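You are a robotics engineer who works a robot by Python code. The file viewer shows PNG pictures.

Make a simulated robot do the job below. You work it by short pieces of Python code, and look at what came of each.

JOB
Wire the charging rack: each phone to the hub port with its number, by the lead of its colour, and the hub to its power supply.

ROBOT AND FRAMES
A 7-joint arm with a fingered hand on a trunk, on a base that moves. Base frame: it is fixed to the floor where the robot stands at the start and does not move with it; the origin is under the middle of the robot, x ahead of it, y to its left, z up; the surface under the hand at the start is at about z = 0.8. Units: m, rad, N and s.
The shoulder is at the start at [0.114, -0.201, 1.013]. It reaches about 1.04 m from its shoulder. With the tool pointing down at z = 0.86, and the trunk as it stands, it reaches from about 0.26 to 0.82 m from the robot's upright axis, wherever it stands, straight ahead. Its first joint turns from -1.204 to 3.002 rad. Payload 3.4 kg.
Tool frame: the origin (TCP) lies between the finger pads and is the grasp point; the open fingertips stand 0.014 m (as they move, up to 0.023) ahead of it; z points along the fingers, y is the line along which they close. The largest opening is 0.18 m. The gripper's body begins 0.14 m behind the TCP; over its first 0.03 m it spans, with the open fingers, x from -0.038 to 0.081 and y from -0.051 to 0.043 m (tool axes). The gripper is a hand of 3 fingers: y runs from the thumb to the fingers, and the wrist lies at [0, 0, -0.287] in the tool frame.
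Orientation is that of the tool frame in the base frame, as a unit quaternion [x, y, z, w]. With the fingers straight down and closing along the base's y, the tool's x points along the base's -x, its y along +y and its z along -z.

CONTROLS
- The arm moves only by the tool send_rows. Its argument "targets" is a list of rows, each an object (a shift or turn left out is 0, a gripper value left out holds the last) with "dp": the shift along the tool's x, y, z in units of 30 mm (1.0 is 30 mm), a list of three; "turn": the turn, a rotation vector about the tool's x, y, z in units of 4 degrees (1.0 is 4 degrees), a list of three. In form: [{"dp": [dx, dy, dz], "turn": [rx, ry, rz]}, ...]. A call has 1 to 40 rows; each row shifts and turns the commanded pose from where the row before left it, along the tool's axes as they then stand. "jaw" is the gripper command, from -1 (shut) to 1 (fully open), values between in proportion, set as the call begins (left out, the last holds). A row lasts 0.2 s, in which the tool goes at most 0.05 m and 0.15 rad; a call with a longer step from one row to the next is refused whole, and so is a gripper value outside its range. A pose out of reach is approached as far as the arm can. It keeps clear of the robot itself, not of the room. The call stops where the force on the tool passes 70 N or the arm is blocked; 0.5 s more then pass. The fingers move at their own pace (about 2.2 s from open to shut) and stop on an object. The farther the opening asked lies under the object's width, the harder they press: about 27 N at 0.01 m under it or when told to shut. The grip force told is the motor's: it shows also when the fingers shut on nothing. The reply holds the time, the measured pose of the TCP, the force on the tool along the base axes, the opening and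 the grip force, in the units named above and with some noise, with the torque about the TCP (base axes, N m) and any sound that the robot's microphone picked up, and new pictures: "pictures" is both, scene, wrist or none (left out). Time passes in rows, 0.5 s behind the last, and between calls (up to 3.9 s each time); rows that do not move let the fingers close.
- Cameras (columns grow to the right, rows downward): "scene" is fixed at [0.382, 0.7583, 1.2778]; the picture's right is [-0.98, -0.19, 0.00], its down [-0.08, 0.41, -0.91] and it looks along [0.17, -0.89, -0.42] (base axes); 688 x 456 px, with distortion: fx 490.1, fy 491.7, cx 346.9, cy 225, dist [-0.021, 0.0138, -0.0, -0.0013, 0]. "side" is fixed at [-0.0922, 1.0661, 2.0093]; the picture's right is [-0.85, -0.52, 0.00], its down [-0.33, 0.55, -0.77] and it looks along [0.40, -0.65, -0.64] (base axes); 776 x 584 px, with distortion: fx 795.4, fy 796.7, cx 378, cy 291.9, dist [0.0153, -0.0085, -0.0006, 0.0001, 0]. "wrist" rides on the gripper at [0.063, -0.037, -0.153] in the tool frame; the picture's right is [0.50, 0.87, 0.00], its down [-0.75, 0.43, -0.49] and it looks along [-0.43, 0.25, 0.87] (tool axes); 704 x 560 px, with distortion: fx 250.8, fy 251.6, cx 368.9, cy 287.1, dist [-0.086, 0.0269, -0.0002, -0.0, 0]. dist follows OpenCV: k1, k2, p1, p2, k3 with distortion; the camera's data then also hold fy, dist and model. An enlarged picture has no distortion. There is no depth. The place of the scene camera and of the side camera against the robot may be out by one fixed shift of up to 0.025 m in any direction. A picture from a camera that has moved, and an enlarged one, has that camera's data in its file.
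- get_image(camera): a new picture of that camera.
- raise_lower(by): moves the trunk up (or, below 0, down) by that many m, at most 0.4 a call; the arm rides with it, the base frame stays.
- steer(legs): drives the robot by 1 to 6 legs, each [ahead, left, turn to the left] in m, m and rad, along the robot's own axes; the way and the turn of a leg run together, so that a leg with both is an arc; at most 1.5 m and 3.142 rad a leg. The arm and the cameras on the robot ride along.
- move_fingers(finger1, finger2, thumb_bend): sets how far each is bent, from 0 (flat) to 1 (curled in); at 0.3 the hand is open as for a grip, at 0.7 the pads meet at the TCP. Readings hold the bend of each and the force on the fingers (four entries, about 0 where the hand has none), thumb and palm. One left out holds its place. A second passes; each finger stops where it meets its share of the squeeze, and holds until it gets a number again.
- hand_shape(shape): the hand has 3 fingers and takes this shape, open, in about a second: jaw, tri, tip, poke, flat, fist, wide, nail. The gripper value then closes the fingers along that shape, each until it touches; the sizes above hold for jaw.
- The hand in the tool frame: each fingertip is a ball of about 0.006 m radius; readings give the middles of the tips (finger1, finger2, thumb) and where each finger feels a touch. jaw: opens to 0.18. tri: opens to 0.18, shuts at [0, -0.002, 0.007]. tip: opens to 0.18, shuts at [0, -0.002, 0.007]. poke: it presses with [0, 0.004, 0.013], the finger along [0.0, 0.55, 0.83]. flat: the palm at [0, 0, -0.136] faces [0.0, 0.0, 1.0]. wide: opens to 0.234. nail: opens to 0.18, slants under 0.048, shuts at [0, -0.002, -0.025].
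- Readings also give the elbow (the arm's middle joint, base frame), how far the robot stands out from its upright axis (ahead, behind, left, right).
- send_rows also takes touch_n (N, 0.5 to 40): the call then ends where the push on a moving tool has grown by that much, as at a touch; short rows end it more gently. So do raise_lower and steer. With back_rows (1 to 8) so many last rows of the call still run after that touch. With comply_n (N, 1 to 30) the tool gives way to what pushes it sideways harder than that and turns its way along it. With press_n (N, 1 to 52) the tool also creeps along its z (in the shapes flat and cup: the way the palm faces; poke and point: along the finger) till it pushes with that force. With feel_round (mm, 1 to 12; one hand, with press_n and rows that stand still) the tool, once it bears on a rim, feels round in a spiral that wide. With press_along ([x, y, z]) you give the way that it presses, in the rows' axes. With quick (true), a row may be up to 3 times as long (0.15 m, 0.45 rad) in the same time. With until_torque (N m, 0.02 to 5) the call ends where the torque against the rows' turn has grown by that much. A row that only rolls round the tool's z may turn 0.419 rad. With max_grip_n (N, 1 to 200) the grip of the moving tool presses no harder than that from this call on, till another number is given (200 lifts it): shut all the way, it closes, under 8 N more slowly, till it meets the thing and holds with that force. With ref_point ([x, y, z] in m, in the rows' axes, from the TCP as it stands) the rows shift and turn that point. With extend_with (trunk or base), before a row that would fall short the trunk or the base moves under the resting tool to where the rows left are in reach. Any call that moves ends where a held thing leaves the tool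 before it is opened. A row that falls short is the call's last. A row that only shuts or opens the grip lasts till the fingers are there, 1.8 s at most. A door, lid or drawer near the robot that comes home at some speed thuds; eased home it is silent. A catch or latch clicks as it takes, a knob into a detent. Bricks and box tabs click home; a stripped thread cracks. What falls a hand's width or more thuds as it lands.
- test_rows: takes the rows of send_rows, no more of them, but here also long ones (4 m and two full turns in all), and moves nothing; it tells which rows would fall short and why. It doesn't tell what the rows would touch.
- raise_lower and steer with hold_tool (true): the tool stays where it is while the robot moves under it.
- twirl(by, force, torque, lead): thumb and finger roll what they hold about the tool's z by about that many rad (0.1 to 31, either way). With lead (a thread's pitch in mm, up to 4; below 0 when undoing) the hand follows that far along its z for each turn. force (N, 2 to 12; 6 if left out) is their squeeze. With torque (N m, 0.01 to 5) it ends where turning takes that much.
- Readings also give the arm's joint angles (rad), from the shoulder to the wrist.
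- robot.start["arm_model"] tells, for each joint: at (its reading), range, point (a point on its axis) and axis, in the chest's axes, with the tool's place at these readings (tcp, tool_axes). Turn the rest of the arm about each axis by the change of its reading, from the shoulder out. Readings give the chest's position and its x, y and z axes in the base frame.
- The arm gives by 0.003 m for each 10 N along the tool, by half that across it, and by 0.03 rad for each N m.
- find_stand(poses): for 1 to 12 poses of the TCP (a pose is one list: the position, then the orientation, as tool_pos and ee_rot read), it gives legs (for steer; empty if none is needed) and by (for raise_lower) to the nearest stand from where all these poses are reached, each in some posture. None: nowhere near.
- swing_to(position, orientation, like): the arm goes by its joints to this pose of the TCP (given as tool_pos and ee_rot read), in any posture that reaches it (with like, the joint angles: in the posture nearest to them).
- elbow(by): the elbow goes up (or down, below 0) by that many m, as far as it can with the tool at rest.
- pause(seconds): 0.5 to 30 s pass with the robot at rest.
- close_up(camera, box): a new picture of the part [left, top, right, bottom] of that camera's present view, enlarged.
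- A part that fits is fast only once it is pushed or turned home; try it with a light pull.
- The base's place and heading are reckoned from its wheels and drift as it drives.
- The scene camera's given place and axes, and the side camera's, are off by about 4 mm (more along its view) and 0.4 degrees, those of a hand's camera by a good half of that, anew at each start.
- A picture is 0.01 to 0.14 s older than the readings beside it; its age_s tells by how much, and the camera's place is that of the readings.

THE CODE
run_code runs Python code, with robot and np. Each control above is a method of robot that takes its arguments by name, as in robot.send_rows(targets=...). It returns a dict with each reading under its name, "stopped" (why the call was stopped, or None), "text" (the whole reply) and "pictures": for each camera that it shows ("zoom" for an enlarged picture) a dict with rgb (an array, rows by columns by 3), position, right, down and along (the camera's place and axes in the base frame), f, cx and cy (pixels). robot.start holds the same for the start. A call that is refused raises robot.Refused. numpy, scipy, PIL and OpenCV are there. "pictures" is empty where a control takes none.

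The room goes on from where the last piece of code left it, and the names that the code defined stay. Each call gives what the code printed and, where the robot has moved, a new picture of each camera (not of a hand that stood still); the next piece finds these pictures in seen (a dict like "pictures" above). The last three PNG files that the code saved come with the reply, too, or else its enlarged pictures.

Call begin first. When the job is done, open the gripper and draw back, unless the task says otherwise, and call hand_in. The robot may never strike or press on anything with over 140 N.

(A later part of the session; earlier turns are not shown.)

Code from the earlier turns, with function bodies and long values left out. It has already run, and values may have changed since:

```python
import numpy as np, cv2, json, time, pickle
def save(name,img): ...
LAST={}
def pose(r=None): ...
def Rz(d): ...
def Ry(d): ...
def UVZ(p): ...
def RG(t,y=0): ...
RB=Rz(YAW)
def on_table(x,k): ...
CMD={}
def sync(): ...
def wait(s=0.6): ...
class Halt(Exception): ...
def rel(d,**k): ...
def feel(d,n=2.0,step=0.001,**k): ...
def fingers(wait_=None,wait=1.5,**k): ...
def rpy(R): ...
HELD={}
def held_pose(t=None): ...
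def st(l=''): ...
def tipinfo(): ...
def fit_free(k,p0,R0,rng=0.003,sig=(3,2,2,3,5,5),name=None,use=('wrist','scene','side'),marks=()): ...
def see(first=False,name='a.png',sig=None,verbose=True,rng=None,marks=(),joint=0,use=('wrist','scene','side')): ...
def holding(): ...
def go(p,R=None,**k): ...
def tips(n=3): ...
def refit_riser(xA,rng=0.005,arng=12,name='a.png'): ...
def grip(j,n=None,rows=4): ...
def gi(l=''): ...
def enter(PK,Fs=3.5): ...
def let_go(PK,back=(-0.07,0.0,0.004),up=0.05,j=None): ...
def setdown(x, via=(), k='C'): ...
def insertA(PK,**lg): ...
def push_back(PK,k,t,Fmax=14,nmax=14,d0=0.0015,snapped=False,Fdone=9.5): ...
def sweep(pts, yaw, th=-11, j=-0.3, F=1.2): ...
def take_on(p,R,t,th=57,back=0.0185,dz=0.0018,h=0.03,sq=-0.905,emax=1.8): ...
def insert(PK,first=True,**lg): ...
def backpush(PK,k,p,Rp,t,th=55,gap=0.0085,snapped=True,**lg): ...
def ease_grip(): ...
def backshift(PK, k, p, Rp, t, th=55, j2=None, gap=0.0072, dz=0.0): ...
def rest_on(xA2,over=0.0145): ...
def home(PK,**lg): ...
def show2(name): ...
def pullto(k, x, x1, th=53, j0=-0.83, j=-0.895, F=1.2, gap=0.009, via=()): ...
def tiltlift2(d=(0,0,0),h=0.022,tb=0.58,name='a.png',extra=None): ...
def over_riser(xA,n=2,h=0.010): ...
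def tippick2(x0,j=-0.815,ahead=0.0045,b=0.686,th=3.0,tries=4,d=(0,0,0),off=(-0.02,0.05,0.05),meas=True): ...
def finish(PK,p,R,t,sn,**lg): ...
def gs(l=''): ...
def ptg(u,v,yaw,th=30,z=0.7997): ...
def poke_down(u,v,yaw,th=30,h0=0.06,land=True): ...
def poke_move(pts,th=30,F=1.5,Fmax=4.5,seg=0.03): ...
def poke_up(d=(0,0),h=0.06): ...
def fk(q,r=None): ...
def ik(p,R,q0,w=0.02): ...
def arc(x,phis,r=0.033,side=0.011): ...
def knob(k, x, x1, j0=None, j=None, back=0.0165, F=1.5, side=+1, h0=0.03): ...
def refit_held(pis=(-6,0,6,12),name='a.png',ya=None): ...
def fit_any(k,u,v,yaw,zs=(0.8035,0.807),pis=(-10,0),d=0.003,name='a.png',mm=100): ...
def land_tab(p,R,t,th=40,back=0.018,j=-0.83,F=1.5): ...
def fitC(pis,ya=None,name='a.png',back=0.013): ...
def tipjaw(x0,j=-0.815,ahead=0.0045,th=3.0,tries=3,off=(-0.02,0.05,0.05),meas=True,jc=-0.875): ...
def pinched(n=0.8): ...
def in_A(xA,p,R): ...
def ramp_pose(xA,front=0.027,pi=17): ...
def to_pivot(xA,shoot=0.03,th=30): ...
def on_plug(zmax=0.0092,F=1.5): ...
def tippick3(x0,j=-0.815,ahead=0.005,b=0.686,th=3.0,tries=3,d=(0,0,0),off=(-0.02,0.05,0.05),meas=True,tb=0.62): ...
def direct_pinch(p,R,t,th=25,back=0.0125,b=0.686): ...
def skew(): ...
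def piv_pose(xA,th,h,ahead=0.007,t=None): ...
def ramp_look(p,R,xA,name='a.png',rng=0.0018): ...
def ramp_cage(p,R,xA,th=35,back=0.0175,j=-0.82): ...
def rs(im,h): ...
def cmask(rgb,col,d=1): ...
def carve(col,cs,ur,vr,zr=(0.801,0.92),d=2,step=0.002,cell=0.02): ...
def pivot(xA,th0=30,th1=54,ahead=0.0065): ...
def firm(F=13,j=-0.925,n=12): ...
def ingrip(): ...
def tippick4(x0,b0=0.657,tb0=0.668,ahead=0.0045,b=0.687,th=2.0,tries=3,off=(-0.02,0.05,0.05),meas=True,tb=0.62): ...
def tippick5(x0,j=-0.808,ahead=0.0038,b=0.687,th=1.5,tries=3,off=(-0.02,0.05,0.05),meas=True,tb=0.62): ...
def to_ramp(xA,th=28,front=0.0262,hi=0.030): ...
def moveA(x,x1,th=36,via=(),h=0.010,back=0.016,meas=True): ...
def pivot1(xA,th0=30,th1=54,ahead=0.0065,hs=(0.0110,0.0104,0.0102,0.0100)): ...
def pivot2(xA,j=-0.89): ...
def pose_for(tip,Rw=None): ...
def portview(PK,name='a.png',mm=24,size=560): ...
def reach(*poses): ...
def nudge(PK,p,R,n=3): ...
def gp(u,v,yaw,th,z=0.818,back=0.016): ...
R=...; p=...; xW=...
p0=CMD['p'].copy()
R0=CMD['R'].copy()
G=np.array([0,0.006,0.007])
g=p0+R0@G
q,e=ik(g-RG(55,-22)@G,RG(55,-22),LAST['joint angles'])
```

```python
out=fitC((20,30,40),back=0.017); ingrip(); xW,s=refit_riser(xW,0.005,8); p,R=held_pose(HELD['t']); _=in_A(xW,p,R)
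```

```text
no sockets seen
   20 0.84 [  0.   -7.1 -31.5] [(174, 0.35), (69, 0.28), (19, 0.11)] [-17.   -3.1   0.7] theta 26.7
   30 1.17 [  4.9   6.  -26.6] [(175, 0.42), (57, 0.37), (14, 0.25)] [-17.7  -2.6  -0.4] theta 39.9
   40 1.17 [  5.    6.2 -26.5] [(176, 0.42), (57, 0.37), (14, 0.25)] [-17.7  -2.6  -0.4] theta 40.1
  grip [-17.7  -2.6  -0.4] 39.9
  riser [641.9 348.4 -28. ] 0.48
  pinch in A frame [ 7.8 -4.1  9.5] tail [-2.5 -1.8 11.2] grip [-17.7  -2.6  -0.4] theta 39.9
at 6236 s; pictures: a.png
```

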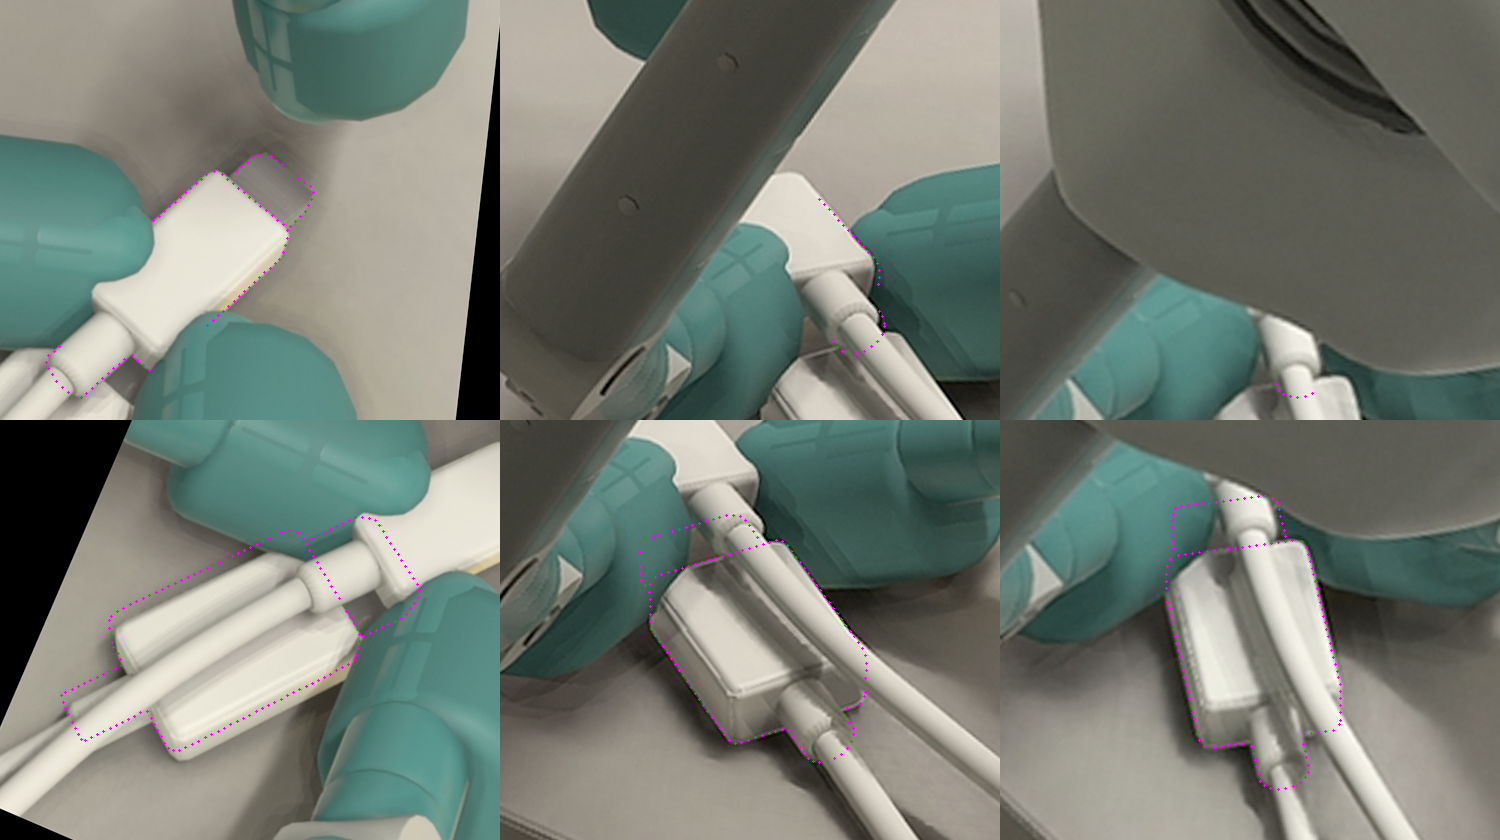

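```python
try:
    G=np.array([0.0015,0.007,0.006]); t=HELD['t']; pa,Ra=on_table(xW,'A'); pa=pa.copy(); pa[2]=0.7997
    g0=pose()[0]+t+pose()[1]@G; l0=Ra.T@(g0-pa); print(np.round(l0*1000,1))
    for s,th,y in ((0.5,43,-19),(1.0,52,-14)):
        l=l0+s*np.array([-0.0018,0.0025,0.0003]); Rn=RG(th,y); go(pa+Ra@l-t-Rn@G,Rn,step=0.0015); st('  lean '+tipinfo())
    out=fitC((45,55,65),back=0.017); ingrip(); p,R=held_pose(HELD['t']); _=in_A(xW,p,R)
except Halt as e:
    print('HALT',e)
```

```text
[ 7.6 -4.1 10. ]
  lean x [10. -7.] h [ 9.5 12. ] p [648.  343.3 819.7] F [ 0.  -0.1  0. ] b [0.67, 0.69, 0.62] ff [1.7, 1.7, 0.0] touch [[5.7, 8.1, 7.4], [-5.9, 6.2, 6.4], None]
  lean x [10.  -6.5] h [ 9.6 12.7] p [643.6 346.8 819.8] F [ 0.2  0.1 -0.2] b [0.67, 0.69, 0.62] ff [1.7, 1.7, 0.0] touch [[5.6, 8.2, 7.3], [-6.3, 6.5, 4.5], None]
no sockets seen
   45 1.45 [  9.1  -1.5 -12.5] [(161, 0.39), (147, 0.45), (145, 0.49)] [-20.4  -2.6   1.1] theta 50.5
   55 1.45 [  9.1  -1.5 -12.5] [(161, 0.39), (147, 0.45), (144, 0.49)] [-20.4  -2.6   1.1] theta 50.5
   65 0.84 [  0.7  11.9 -17.1] [(175, 0.21), (134, 0.2), (138, 0.37)] [-17.4  -4.2  -1.7] theta 63.9
  grip [-20.4  -2.6   1.1] 50.5
  pinch in A frame [ 2.8 -2.3 10.7] tail [-5.3 -1.6  9.8] grip [-20.4  -2.6   1.1] theta 50.5
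at 6243 s; pictures: scene, wrist, side, a.png
```

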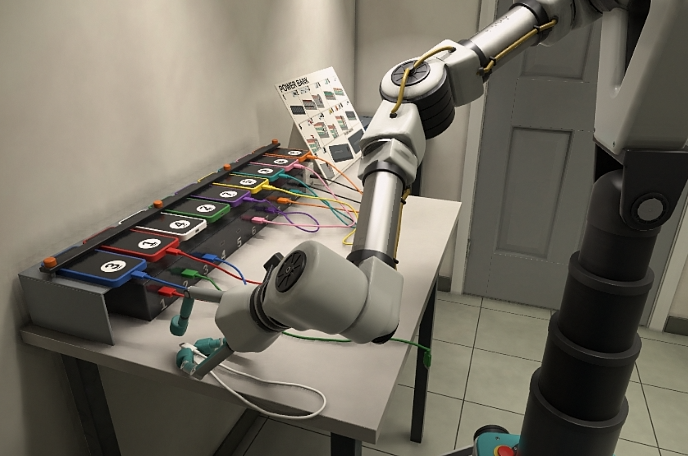

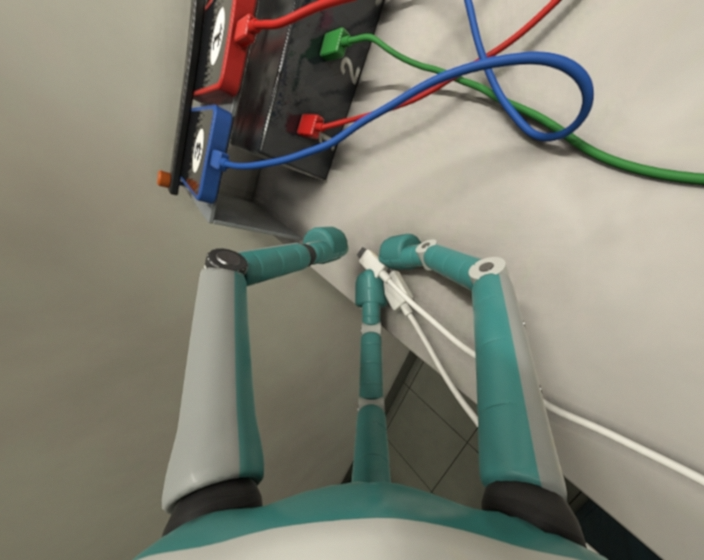

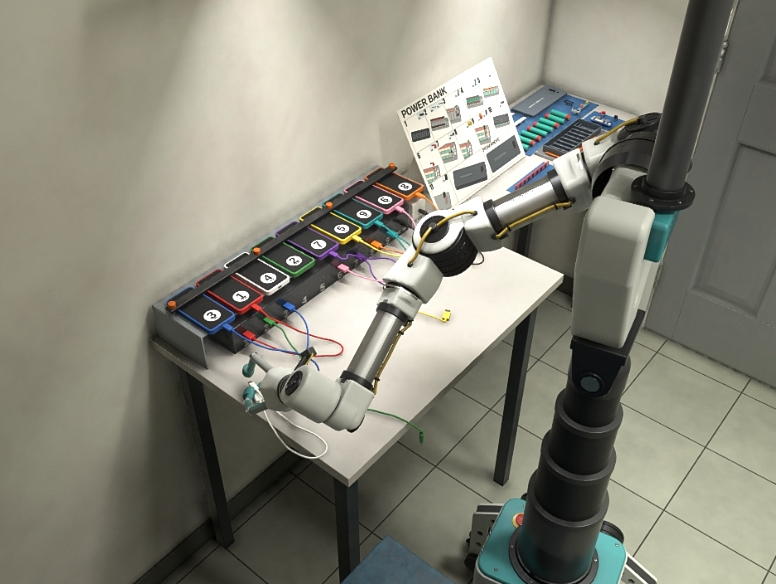

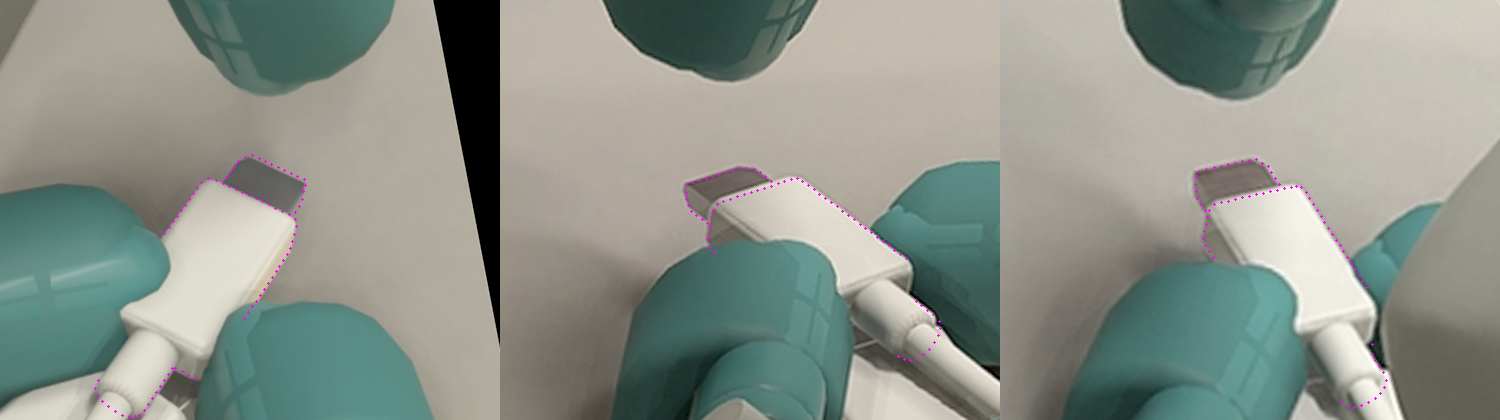

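```python
try:
    feel([0,0,-0.005],1.2); st('  down '+tipinfo())
    p0,R0=held_pose(HELD['t']); tt=HELD['t']
    fingers(finger1=0.66,finger2=0.66,wait=1.0); gs('open')
    best=[]
    for pi in (8,16):
        Rn=RB@Rz(-13)@Ry(pi); pn=p0-0.026*R0[:,0]+0.026*Rn[:,0]
        p,R,q,t,img=fit_free('C',pn,Rn,rng=0.003,sig=(3,3,2,6,8,8),name=None); best.append((sum(x[1] for x in q),p,R,t,img)); print(np.round(UVZ(p)*1000,1),rpy(R),q)
    s,p,R,t,img=max(best,key=lambda b:b[0]); save('a.png',img)
    T=tips(2); pt,Rt=pose(); print(np.round((pt+t+T@Rt.T-p)@R*1000,1), t)
except Halt as e:
    print('HALT',e)
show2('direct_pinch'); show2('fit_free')
```

```text
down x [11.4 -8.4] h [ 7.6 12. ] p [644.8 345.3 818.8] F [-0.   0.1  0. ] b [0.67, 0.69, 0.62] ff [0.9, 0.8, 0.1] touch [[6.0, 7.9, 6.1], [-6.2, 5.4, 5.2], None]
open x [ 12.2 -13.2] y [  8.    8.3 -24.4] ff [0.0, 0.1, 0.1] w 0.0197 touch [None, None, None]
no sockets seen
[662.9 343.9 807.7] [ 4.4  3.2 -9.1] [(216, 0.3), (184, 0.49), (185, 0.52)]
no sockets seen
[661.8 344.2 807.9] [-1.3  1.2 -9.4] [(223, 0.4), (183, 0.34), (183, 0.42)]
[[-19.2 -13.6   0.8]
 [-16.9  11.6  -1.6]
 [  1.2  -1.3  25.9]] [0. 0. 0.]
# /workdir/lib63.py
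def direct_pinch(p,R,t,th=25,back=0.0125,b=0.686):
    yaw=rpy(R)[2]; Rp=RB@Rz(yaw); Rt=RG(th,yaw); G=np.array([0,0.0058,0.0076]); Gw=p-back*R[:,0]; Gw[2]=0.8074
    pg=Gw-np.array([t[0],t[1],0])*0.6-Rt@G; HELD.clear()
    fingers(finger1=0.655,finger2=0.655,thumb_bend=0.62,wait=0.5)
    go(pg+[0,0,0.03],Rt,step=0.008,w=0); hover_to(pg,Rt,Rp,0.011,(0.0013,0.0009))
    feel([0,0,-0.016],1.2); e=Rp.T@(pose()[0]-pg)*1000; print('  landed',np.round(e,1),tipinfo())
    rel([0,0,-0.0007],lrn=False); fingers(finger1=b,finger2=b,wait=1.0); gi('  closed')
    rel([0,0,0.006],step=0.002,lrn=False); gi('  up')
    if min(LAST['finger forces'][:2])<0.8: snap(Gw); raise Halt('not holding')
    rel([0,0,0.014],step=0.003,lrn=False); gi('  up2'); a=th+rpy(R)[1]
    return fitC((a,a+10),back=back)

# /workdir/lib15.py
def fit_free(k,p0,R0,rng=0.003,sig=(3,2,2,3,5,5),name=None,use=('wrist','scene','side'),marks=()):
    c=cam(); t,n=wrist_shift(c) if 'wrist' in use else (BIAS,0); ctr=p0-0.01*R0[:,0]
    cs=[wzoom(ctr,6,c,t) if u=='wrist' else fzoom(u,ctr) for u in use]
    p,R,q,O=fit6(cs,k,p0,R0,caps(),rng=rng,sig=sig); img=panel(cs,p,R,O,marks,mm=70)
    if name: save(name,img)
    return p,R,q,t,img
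at 6249 s; pictures: scene, wrist, side, a.png
```

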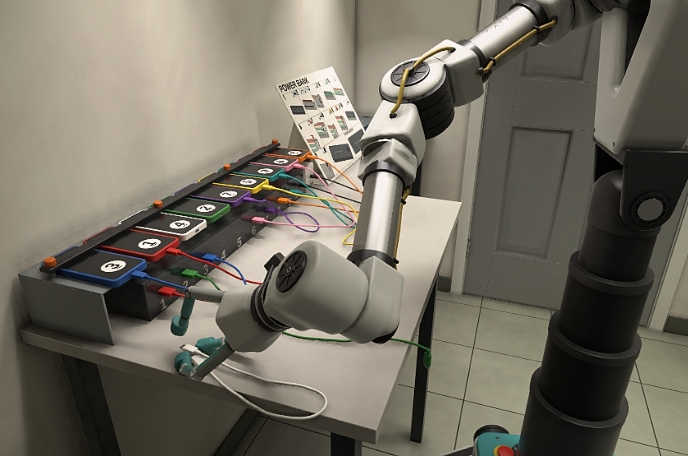

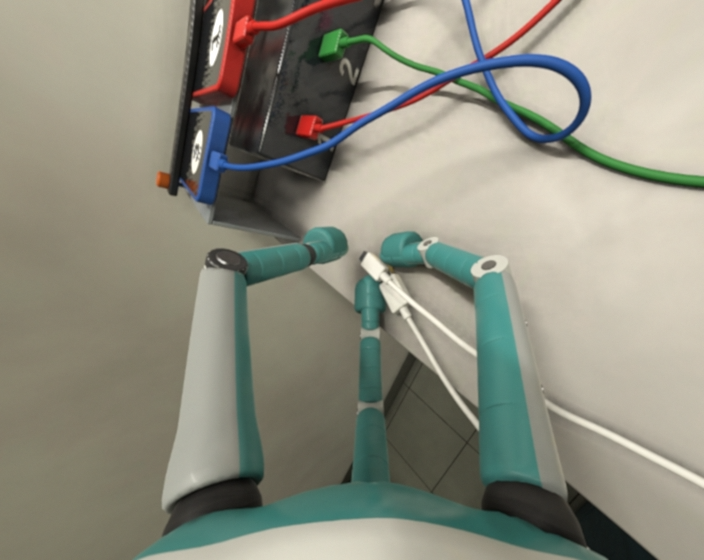

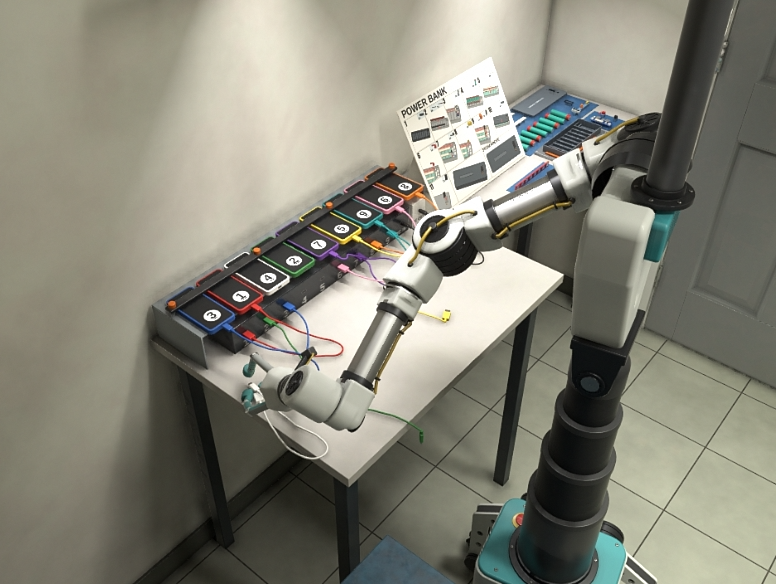

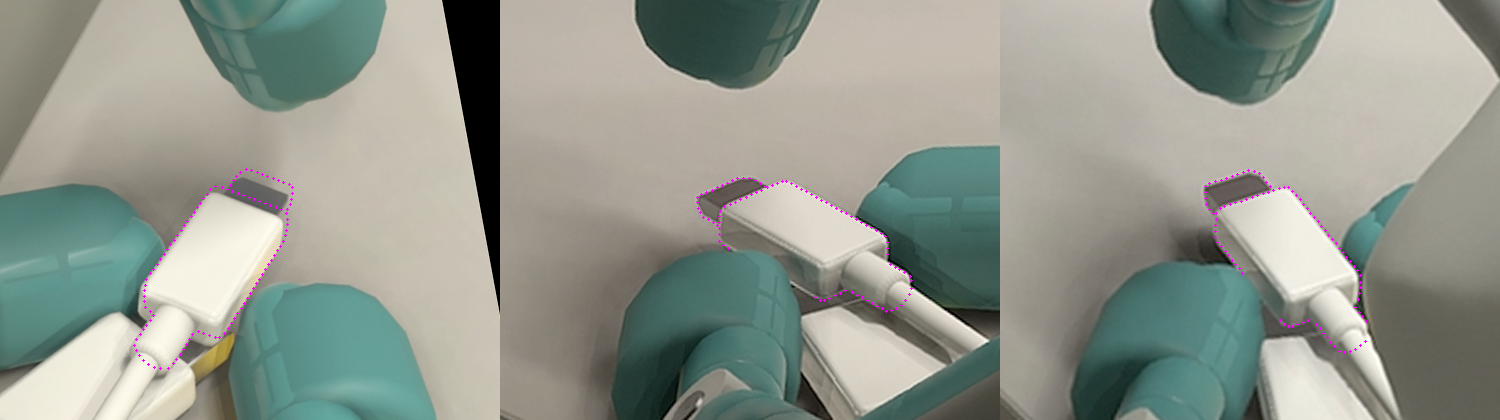

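```python
try:
    sync(); pt,Rt=pose(); G=np.array([0,0.007,0.007]); g=pt+Rt@G; Rn=RG(52,-11)
    go(g+0.0027*R[:,0]+0.0007*R[:,1]+[0,0,0.0003]-Rn@G,Rn,step=0.001); st('moved '+tipinfo())
    p,R,q,t,img=fit_free('C',p,R,rng=0.0015,sig=(2,2,2,6,8,8),name=None); T=tips(2); pt,Rt=pose(); L=(pt+t+T@Rt.T-p)@R*1000; print(np.round(UVZ(p)*1000,1),rpy(R),q,np.round(L,1).tolist())
    if -17<L[:2,0].mean()<-13 and abs(L[:2,1].mean())<2.5 and abs(L[:2,2].mean())<2.5:
        fingers(finger1=0.686,finger2=0.686,wait=1.0); gi('closed')
        out=fitC((50,58),back=0.015); ingrip()
    else: save('a.png',img)
except Halt as e:
    print('HALT',e)
```

```text
moved x [ 12.3 -13.2] h [6.4 6.9] p [647.9 346.8 817.4] F [0.4 0.4 0.2] b [0.66, 0.66, 0.62] ff [0.0, 0.0, 0.1] touch []
no sockets seen
[662.  345.4 809.2] [ 5.5  2.9 -8.5] [(222, 0.48), (211, 0.49), (210, 0.54)] [[-12.8, -13.4, -2.6], [-13.1, 12.0, -4.5], [5.6, 0.3, 23.0]]
at 6251 s; pictures: scene, wrist, side, a.png
```

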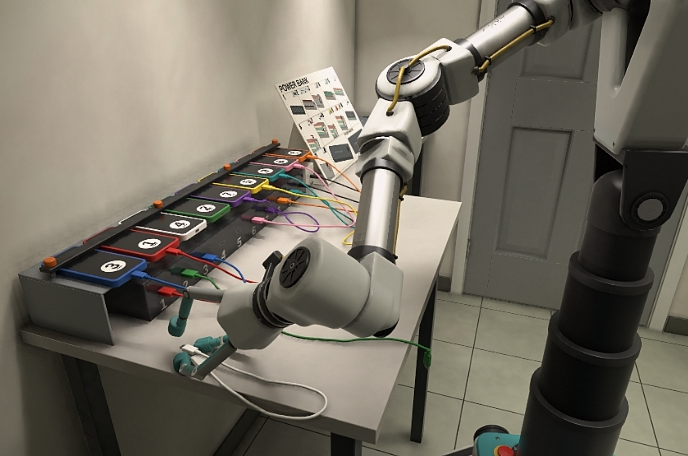

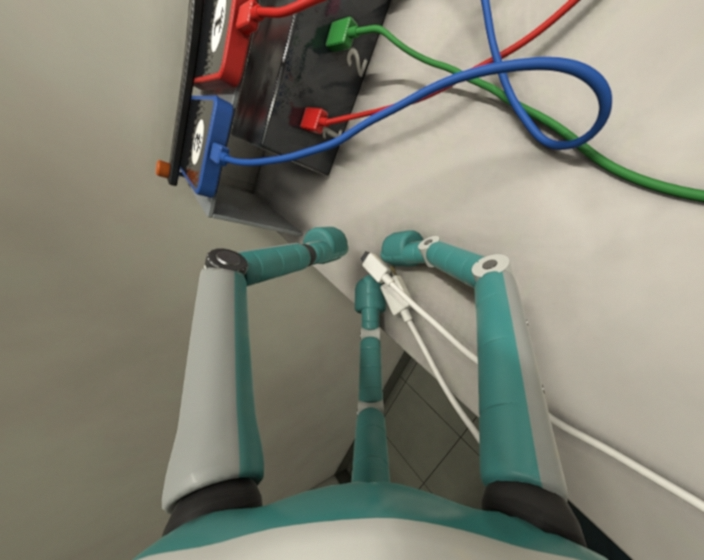

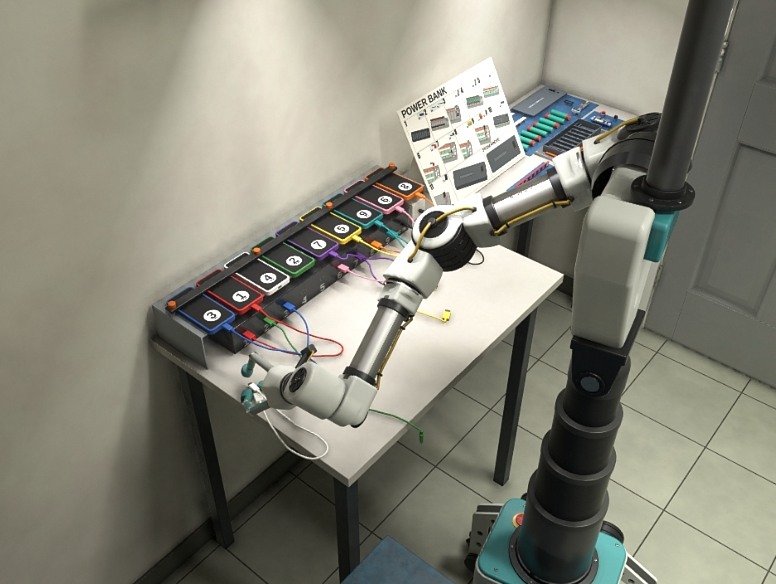

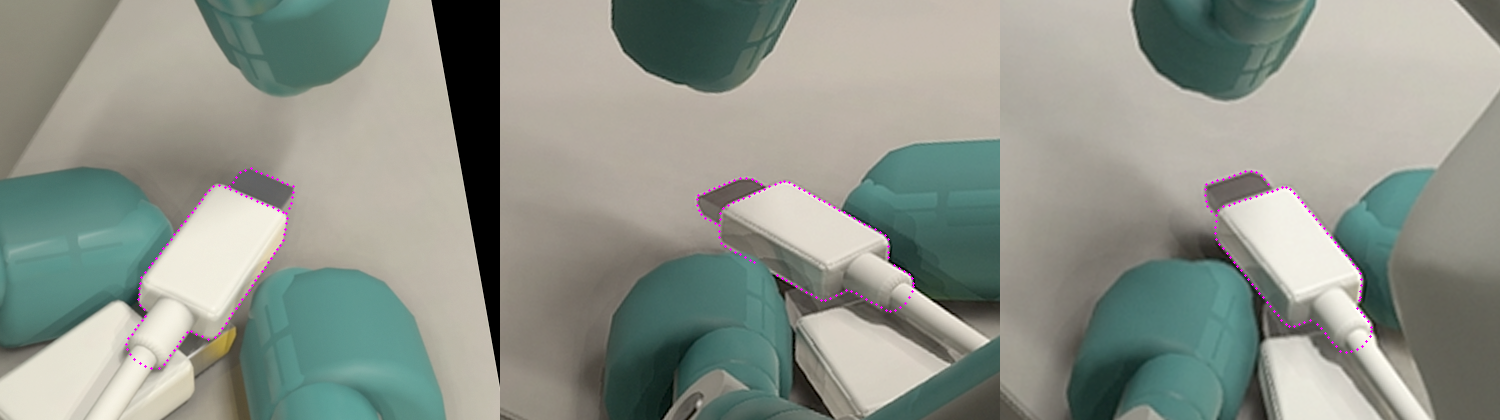

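```python
try:
    for i in range(4):
        T=tips(2); pt,Rt=pose(); L=(pt+T@Rt.T-p)@R*1000; e=np.array([-15.8,0,-0.6])-L[:2].mean(0); print(np.round(L[:2].mean(0),1))
        if abs(e[0])<1.1 and abs(e[1])<1.5 and abs(e[2])<1.0: break
        sync(); rel(R@e/1000,step=0.001,lrn=False)
    p,R,q,t,img=fit_free('C',p,R,rng=0.0012,sig=(2,2,2,6,8,8),name=None); T=tips(2); pt,Rt=pose(); L=(pt+t+T@Rt.T-p)@R*1000; print(np.round(UVZ(p)*1000,1),rpy(R),q,np.round(L,1).tolist())
    if -17.5<L[:2,0].mean()<-13.5 and abs(L[:2,1].mean())<2.5 and abs(L[:2,2].mean()+0.6)<1.8:
        fingers(finger1=0.686,finger2=0.686,wait=1.0); gi('closed')
        out=fitC((50,58),back=0.015); ingrip()
    else: save('a.png',img)
except Halt as e:
    print('HALT',e)
```

```text
[-13.   -0.6  -3.6]
[-15.7  -0.2   1.1]
[-16.3  -0.2  -2. ]
[-16.8   1.    1.2]
no sockets seen
[660.2 347.2 810. ] [ 0.5  0.7 -7.4] [(212, 0.38), (179, 0.46), (178, 0.53)] [[-13.9, -15.8, -0.2], [-13.7, 9.8, 0.1], [5.7, -4.7, 25.8]]
at 6262 s; pictures: scene, wrist, side, a.png
```

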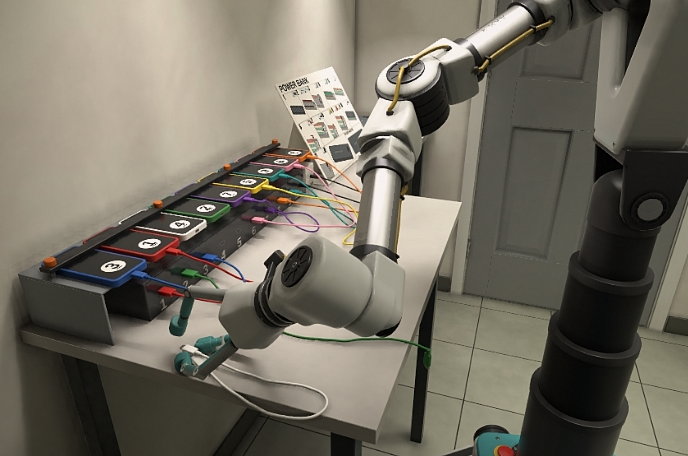

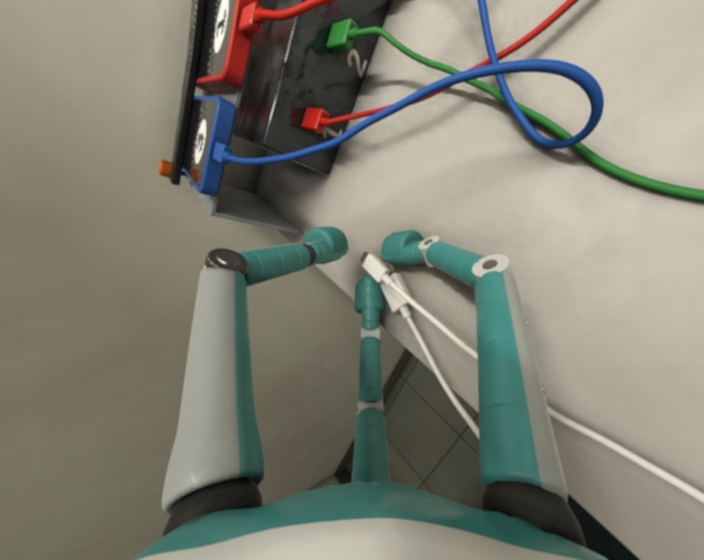

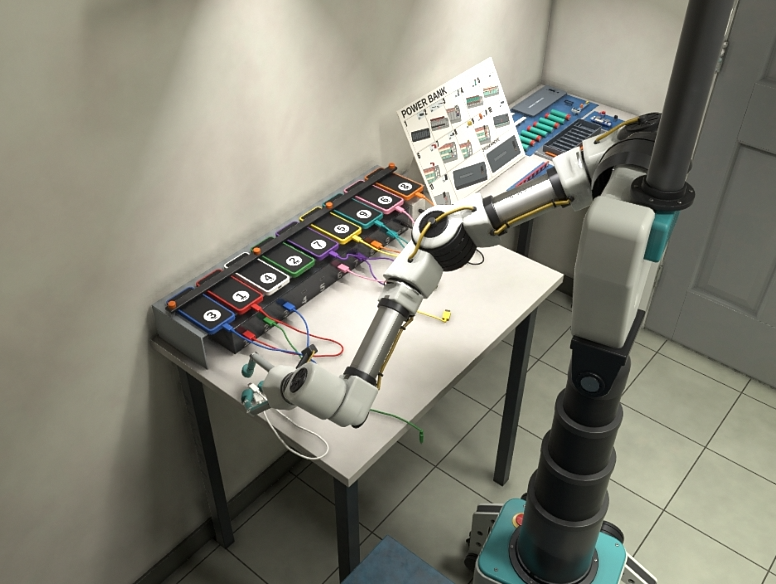

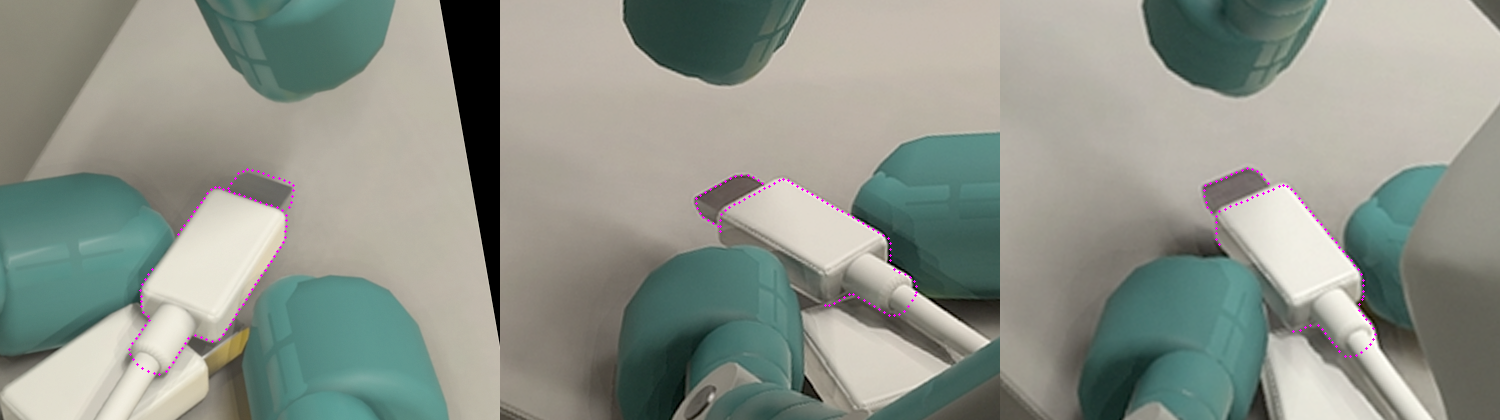

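```python
try:
    fingers(finger1=0.686,finger2=0.686,wait=1.0); gi('closed')
    out=fitC((50,58),back=0.015); ingrip()
except Halt as e:
    print('HALT',e)
```

```text
closed tips [[10.1, 4.8, 7.3], [-10.5, 5.9, 7.9], [0.2, -24.4, 7.5]] ff [4.1, 4.1, 0.0] w 0.0163 gf 4.4 F [ 0.  -0.1 -0. ] touch [[6.2, 5.0, 6.9], [-5.8, 5.7, 8.0], None]
no sockets seen
   50 1.38 [ -5.1  -3.1 -10.5] [(174, 0.31), (174, 0.46), (173, 0.52)] [-13.2  -2.7   0.3] theta 48.9
   58 1.38 [ -6.4  -2.9 -10.4] [(176, 0.3), (173, 0.47), (174, 0.52)] [-13.3  -2.7   0.3] theta 49.1
  grip [-13.2  -2.7   0.3] 48.9
at 6265 s; pictures: scene, wrist, side, a.png
```

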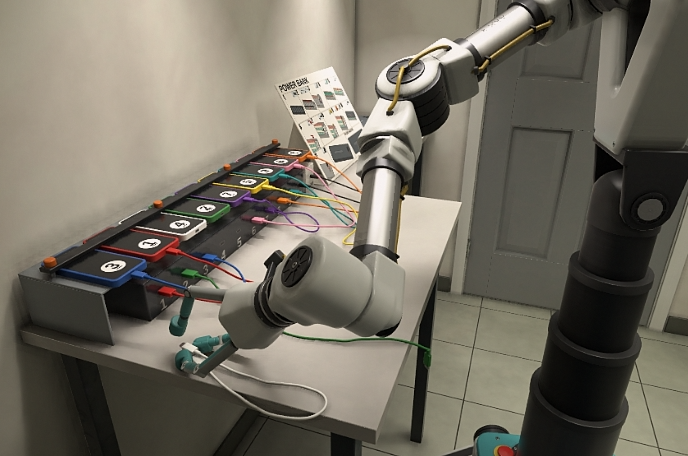

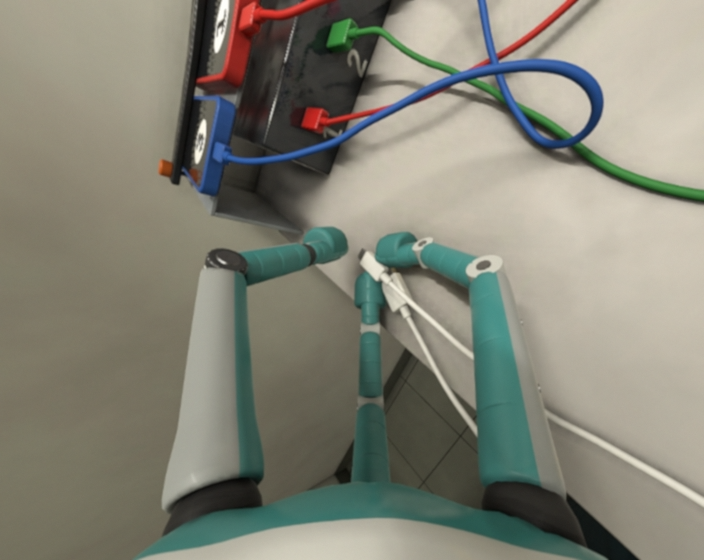

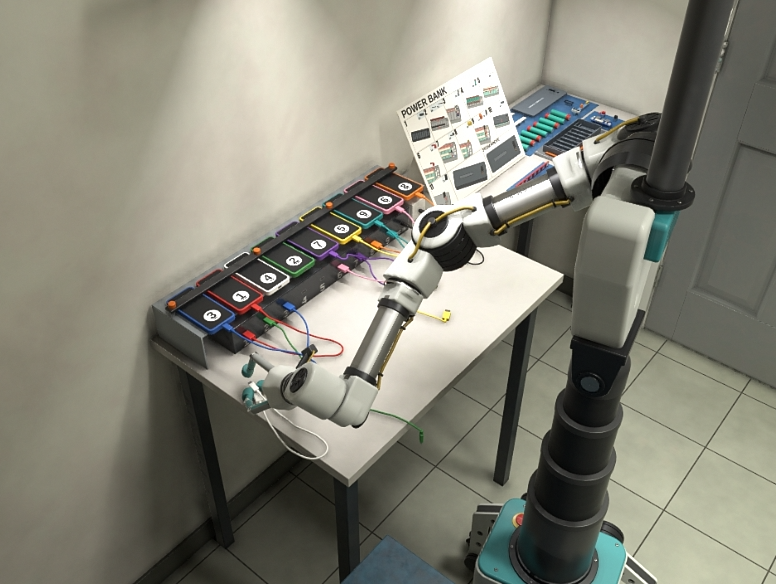

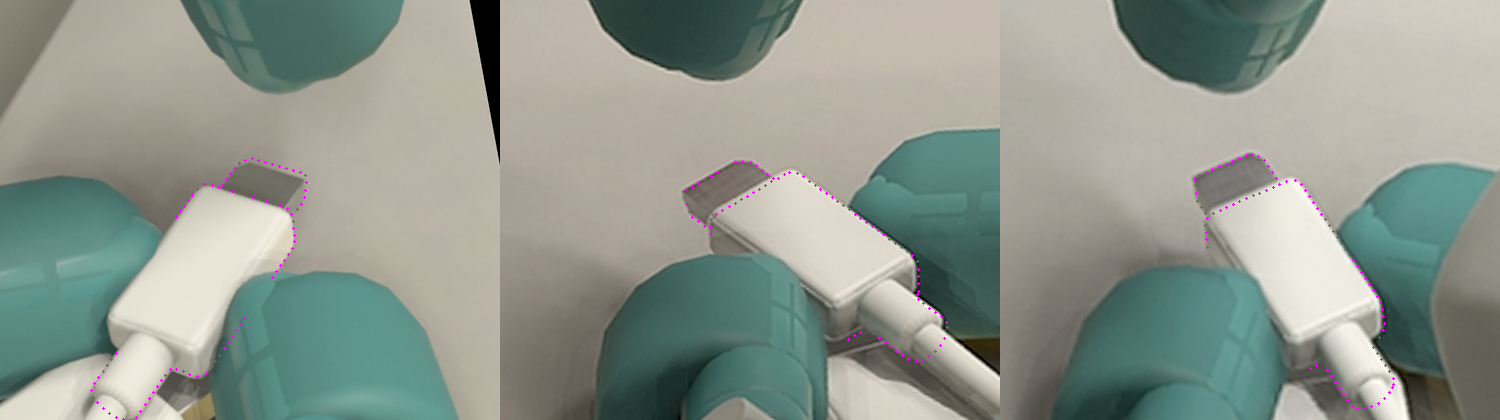

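```python
src='''
def firm2(F=12,n=14):
    grip(-0.925,200,3); gs('  -0.925')
    for rep in range(2):
        for i in range(n):
            wait(1.5); ff=LAST['finger forces']
            if not holding() and i>1 and min(ff[:2])<0.6: gs('  lost?'); raise Halt('lost')
            if min(ff[:2])>F and ff[4]<0.5: gs('  firm after %.0f s'%(1.5*i+1.5)); return True
        gs('  not firm'); return False
'''
open('/workdir/lib74.py','w').write(src); exec(src)
try:
    fingers(thumb_bend=0.662,wait=0.5); gs('thumb'); pinched()
    grip(-0.89,200,3); wait(1.5); gs('  jaw'); pinched()
    rel([0,0,0.002],lrn=False,w=0)
    ok=firm2()
    out=fitC((50,58),back=0.014); ingrip()
except Halt as e:
    print('HALT',e)
```

```text
thumb x [  9.5 -11.4] y [  5.9   6.4 -15.4] ff [3.0, 2.9, 0.0] w 0.0083 touch [[5.7, 6.2, 6.4], [-7.6, 6.3, 7.0], None]
  jaw x [ 10.8 -10.8] y [  5.2   5.7 -12.4] ff [2.4, 2.3, 0.0] w 0.0092 touch [[5.8, 6.1, 7.7], [-6.0, 5.6, 7.8], None]
  -0.925 x [ 9.7 -9.3] y [ 2.7  4.1 -5.4] ff [5.8, 5.8, 1.7] w 0.0092 touch [[5.8, 3.0, 6.4], [-6.4, 4.1, 6.4], [0.7, -1.3, 8.2]]
  not firm x [ 10.2 -10.3] y [ 2.8  2.1 -4.2] ff [6.0, 5.9, 1.9] w 0.0091 touch [[6.2, 2.7, 6.9], [-6.0, 2.5, 6.6], [-0.1, -0.4, 6.8]]
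no sockets seen
   50 1.45 [  6.2   3.8 -11.9] [(78, 0.42), (79, 0.41), (70, 0.49)] [-12.7  -0.9   1.7] theta 55.8
   58 1.52 [  1.6   7.4 -10.5] [(75, 0.36), (81, 0.55), (72, 0.5)] [-13.3  -1.1   2. ] theta 59.4
  grip [-13.3  -1.1   2. ] 59.4
at 6292 s; pictures: scene, wrist, side, a.png
```

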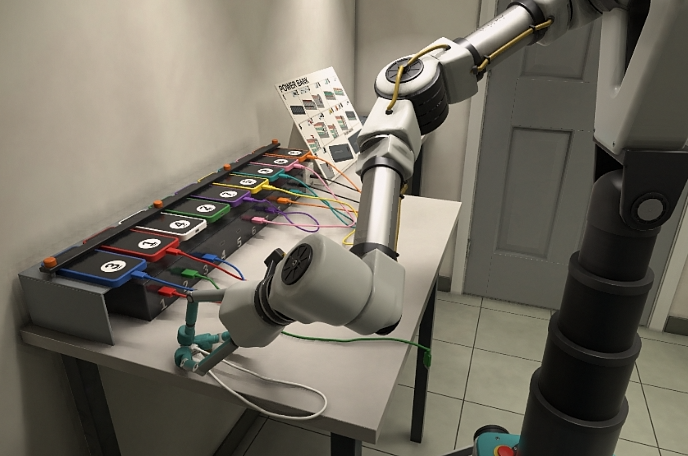

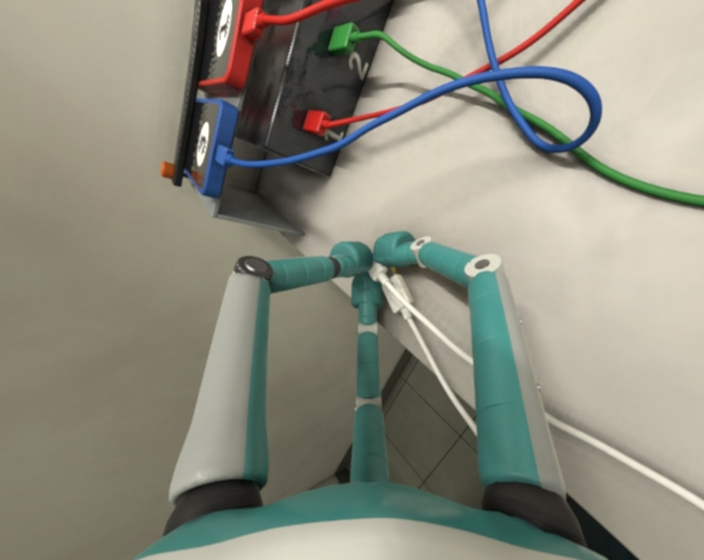

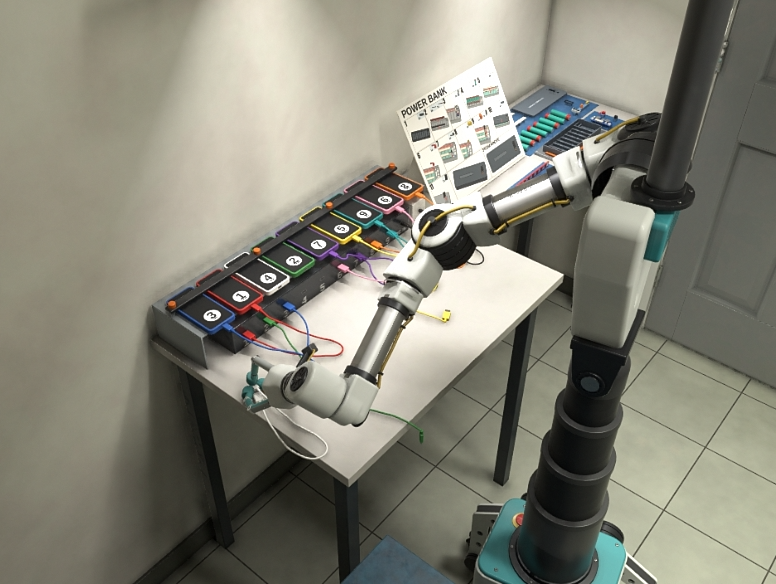

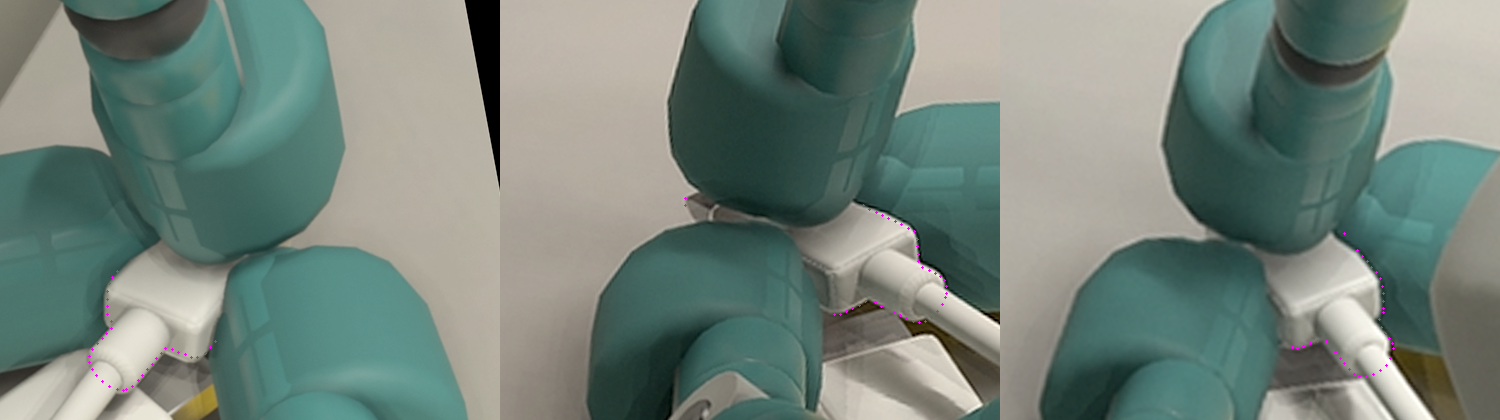

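```python
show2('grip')
try:
    grip(-0.965,6,1); gs('capped')
    grip(-0.903,200,2); gs('-0.903')
    for i in range(8):
        wait(2.0); gs('  ')
        if min(LAST['finger forces'][:2])<0.5 and i>0: break
    out=fitC((50,58),back=0.014); ingrip()
except Halt as e:
    print('HALT',e)
```

```text
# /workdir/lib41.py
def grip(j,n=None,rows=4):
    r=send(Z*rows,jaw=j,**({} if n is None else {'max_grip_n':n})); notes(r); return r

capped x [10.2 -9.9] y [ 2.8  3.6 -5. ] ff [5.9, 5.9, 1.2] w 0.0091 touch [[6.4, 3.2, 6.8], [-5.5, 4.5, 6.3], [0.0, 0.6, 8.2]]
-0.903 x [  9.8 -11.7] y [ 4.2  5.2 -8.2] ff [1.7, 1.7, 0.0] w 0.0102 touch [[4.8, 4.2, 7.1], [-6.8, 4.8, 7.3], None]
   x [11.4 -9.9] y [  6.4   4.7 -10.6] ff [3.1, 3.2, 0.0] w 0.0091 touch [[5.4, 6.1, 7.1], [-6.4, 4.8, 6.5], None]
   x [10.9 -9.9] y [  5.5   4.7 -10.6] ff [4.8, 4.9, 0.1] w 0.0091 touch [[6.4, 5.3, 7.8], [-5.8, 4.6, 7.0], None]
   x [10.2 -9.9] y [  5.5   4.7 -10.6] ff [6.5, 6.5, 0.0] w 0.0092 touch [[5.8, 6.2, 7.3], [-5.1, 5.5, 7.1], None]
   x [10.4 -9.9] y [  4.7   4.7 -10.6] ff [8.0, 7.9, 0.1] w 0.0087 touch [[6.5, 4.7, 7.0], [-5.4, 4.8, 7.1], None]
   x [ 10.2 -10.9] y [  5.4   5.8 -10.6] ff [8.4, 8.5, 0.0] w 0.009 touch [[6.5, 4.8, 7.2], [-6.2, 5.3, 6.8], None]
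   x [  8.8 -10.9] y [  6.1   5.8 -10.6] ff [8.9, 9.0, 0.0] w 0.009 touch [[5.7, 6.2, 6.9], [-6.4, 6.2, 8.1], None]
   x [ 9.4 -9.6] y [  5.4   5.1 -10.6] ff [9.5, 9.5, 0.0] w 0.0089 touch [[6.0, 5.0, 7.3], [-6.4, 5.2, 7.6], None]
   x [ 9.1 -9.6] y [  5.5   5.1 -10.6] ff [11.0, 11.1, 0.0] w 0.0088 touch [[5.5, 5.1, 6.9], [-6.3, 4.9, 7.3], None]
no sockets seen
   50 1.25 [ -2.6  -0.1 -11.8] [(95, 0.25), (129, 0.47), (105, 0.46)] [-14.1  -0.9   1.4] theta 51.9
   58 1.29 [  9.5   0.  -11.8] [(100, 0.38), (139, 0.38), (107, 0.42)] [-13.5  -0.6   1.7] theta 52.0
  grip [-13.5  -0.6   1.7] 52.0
at 6310 s; pictures: scene, wrist, side, a.png
```

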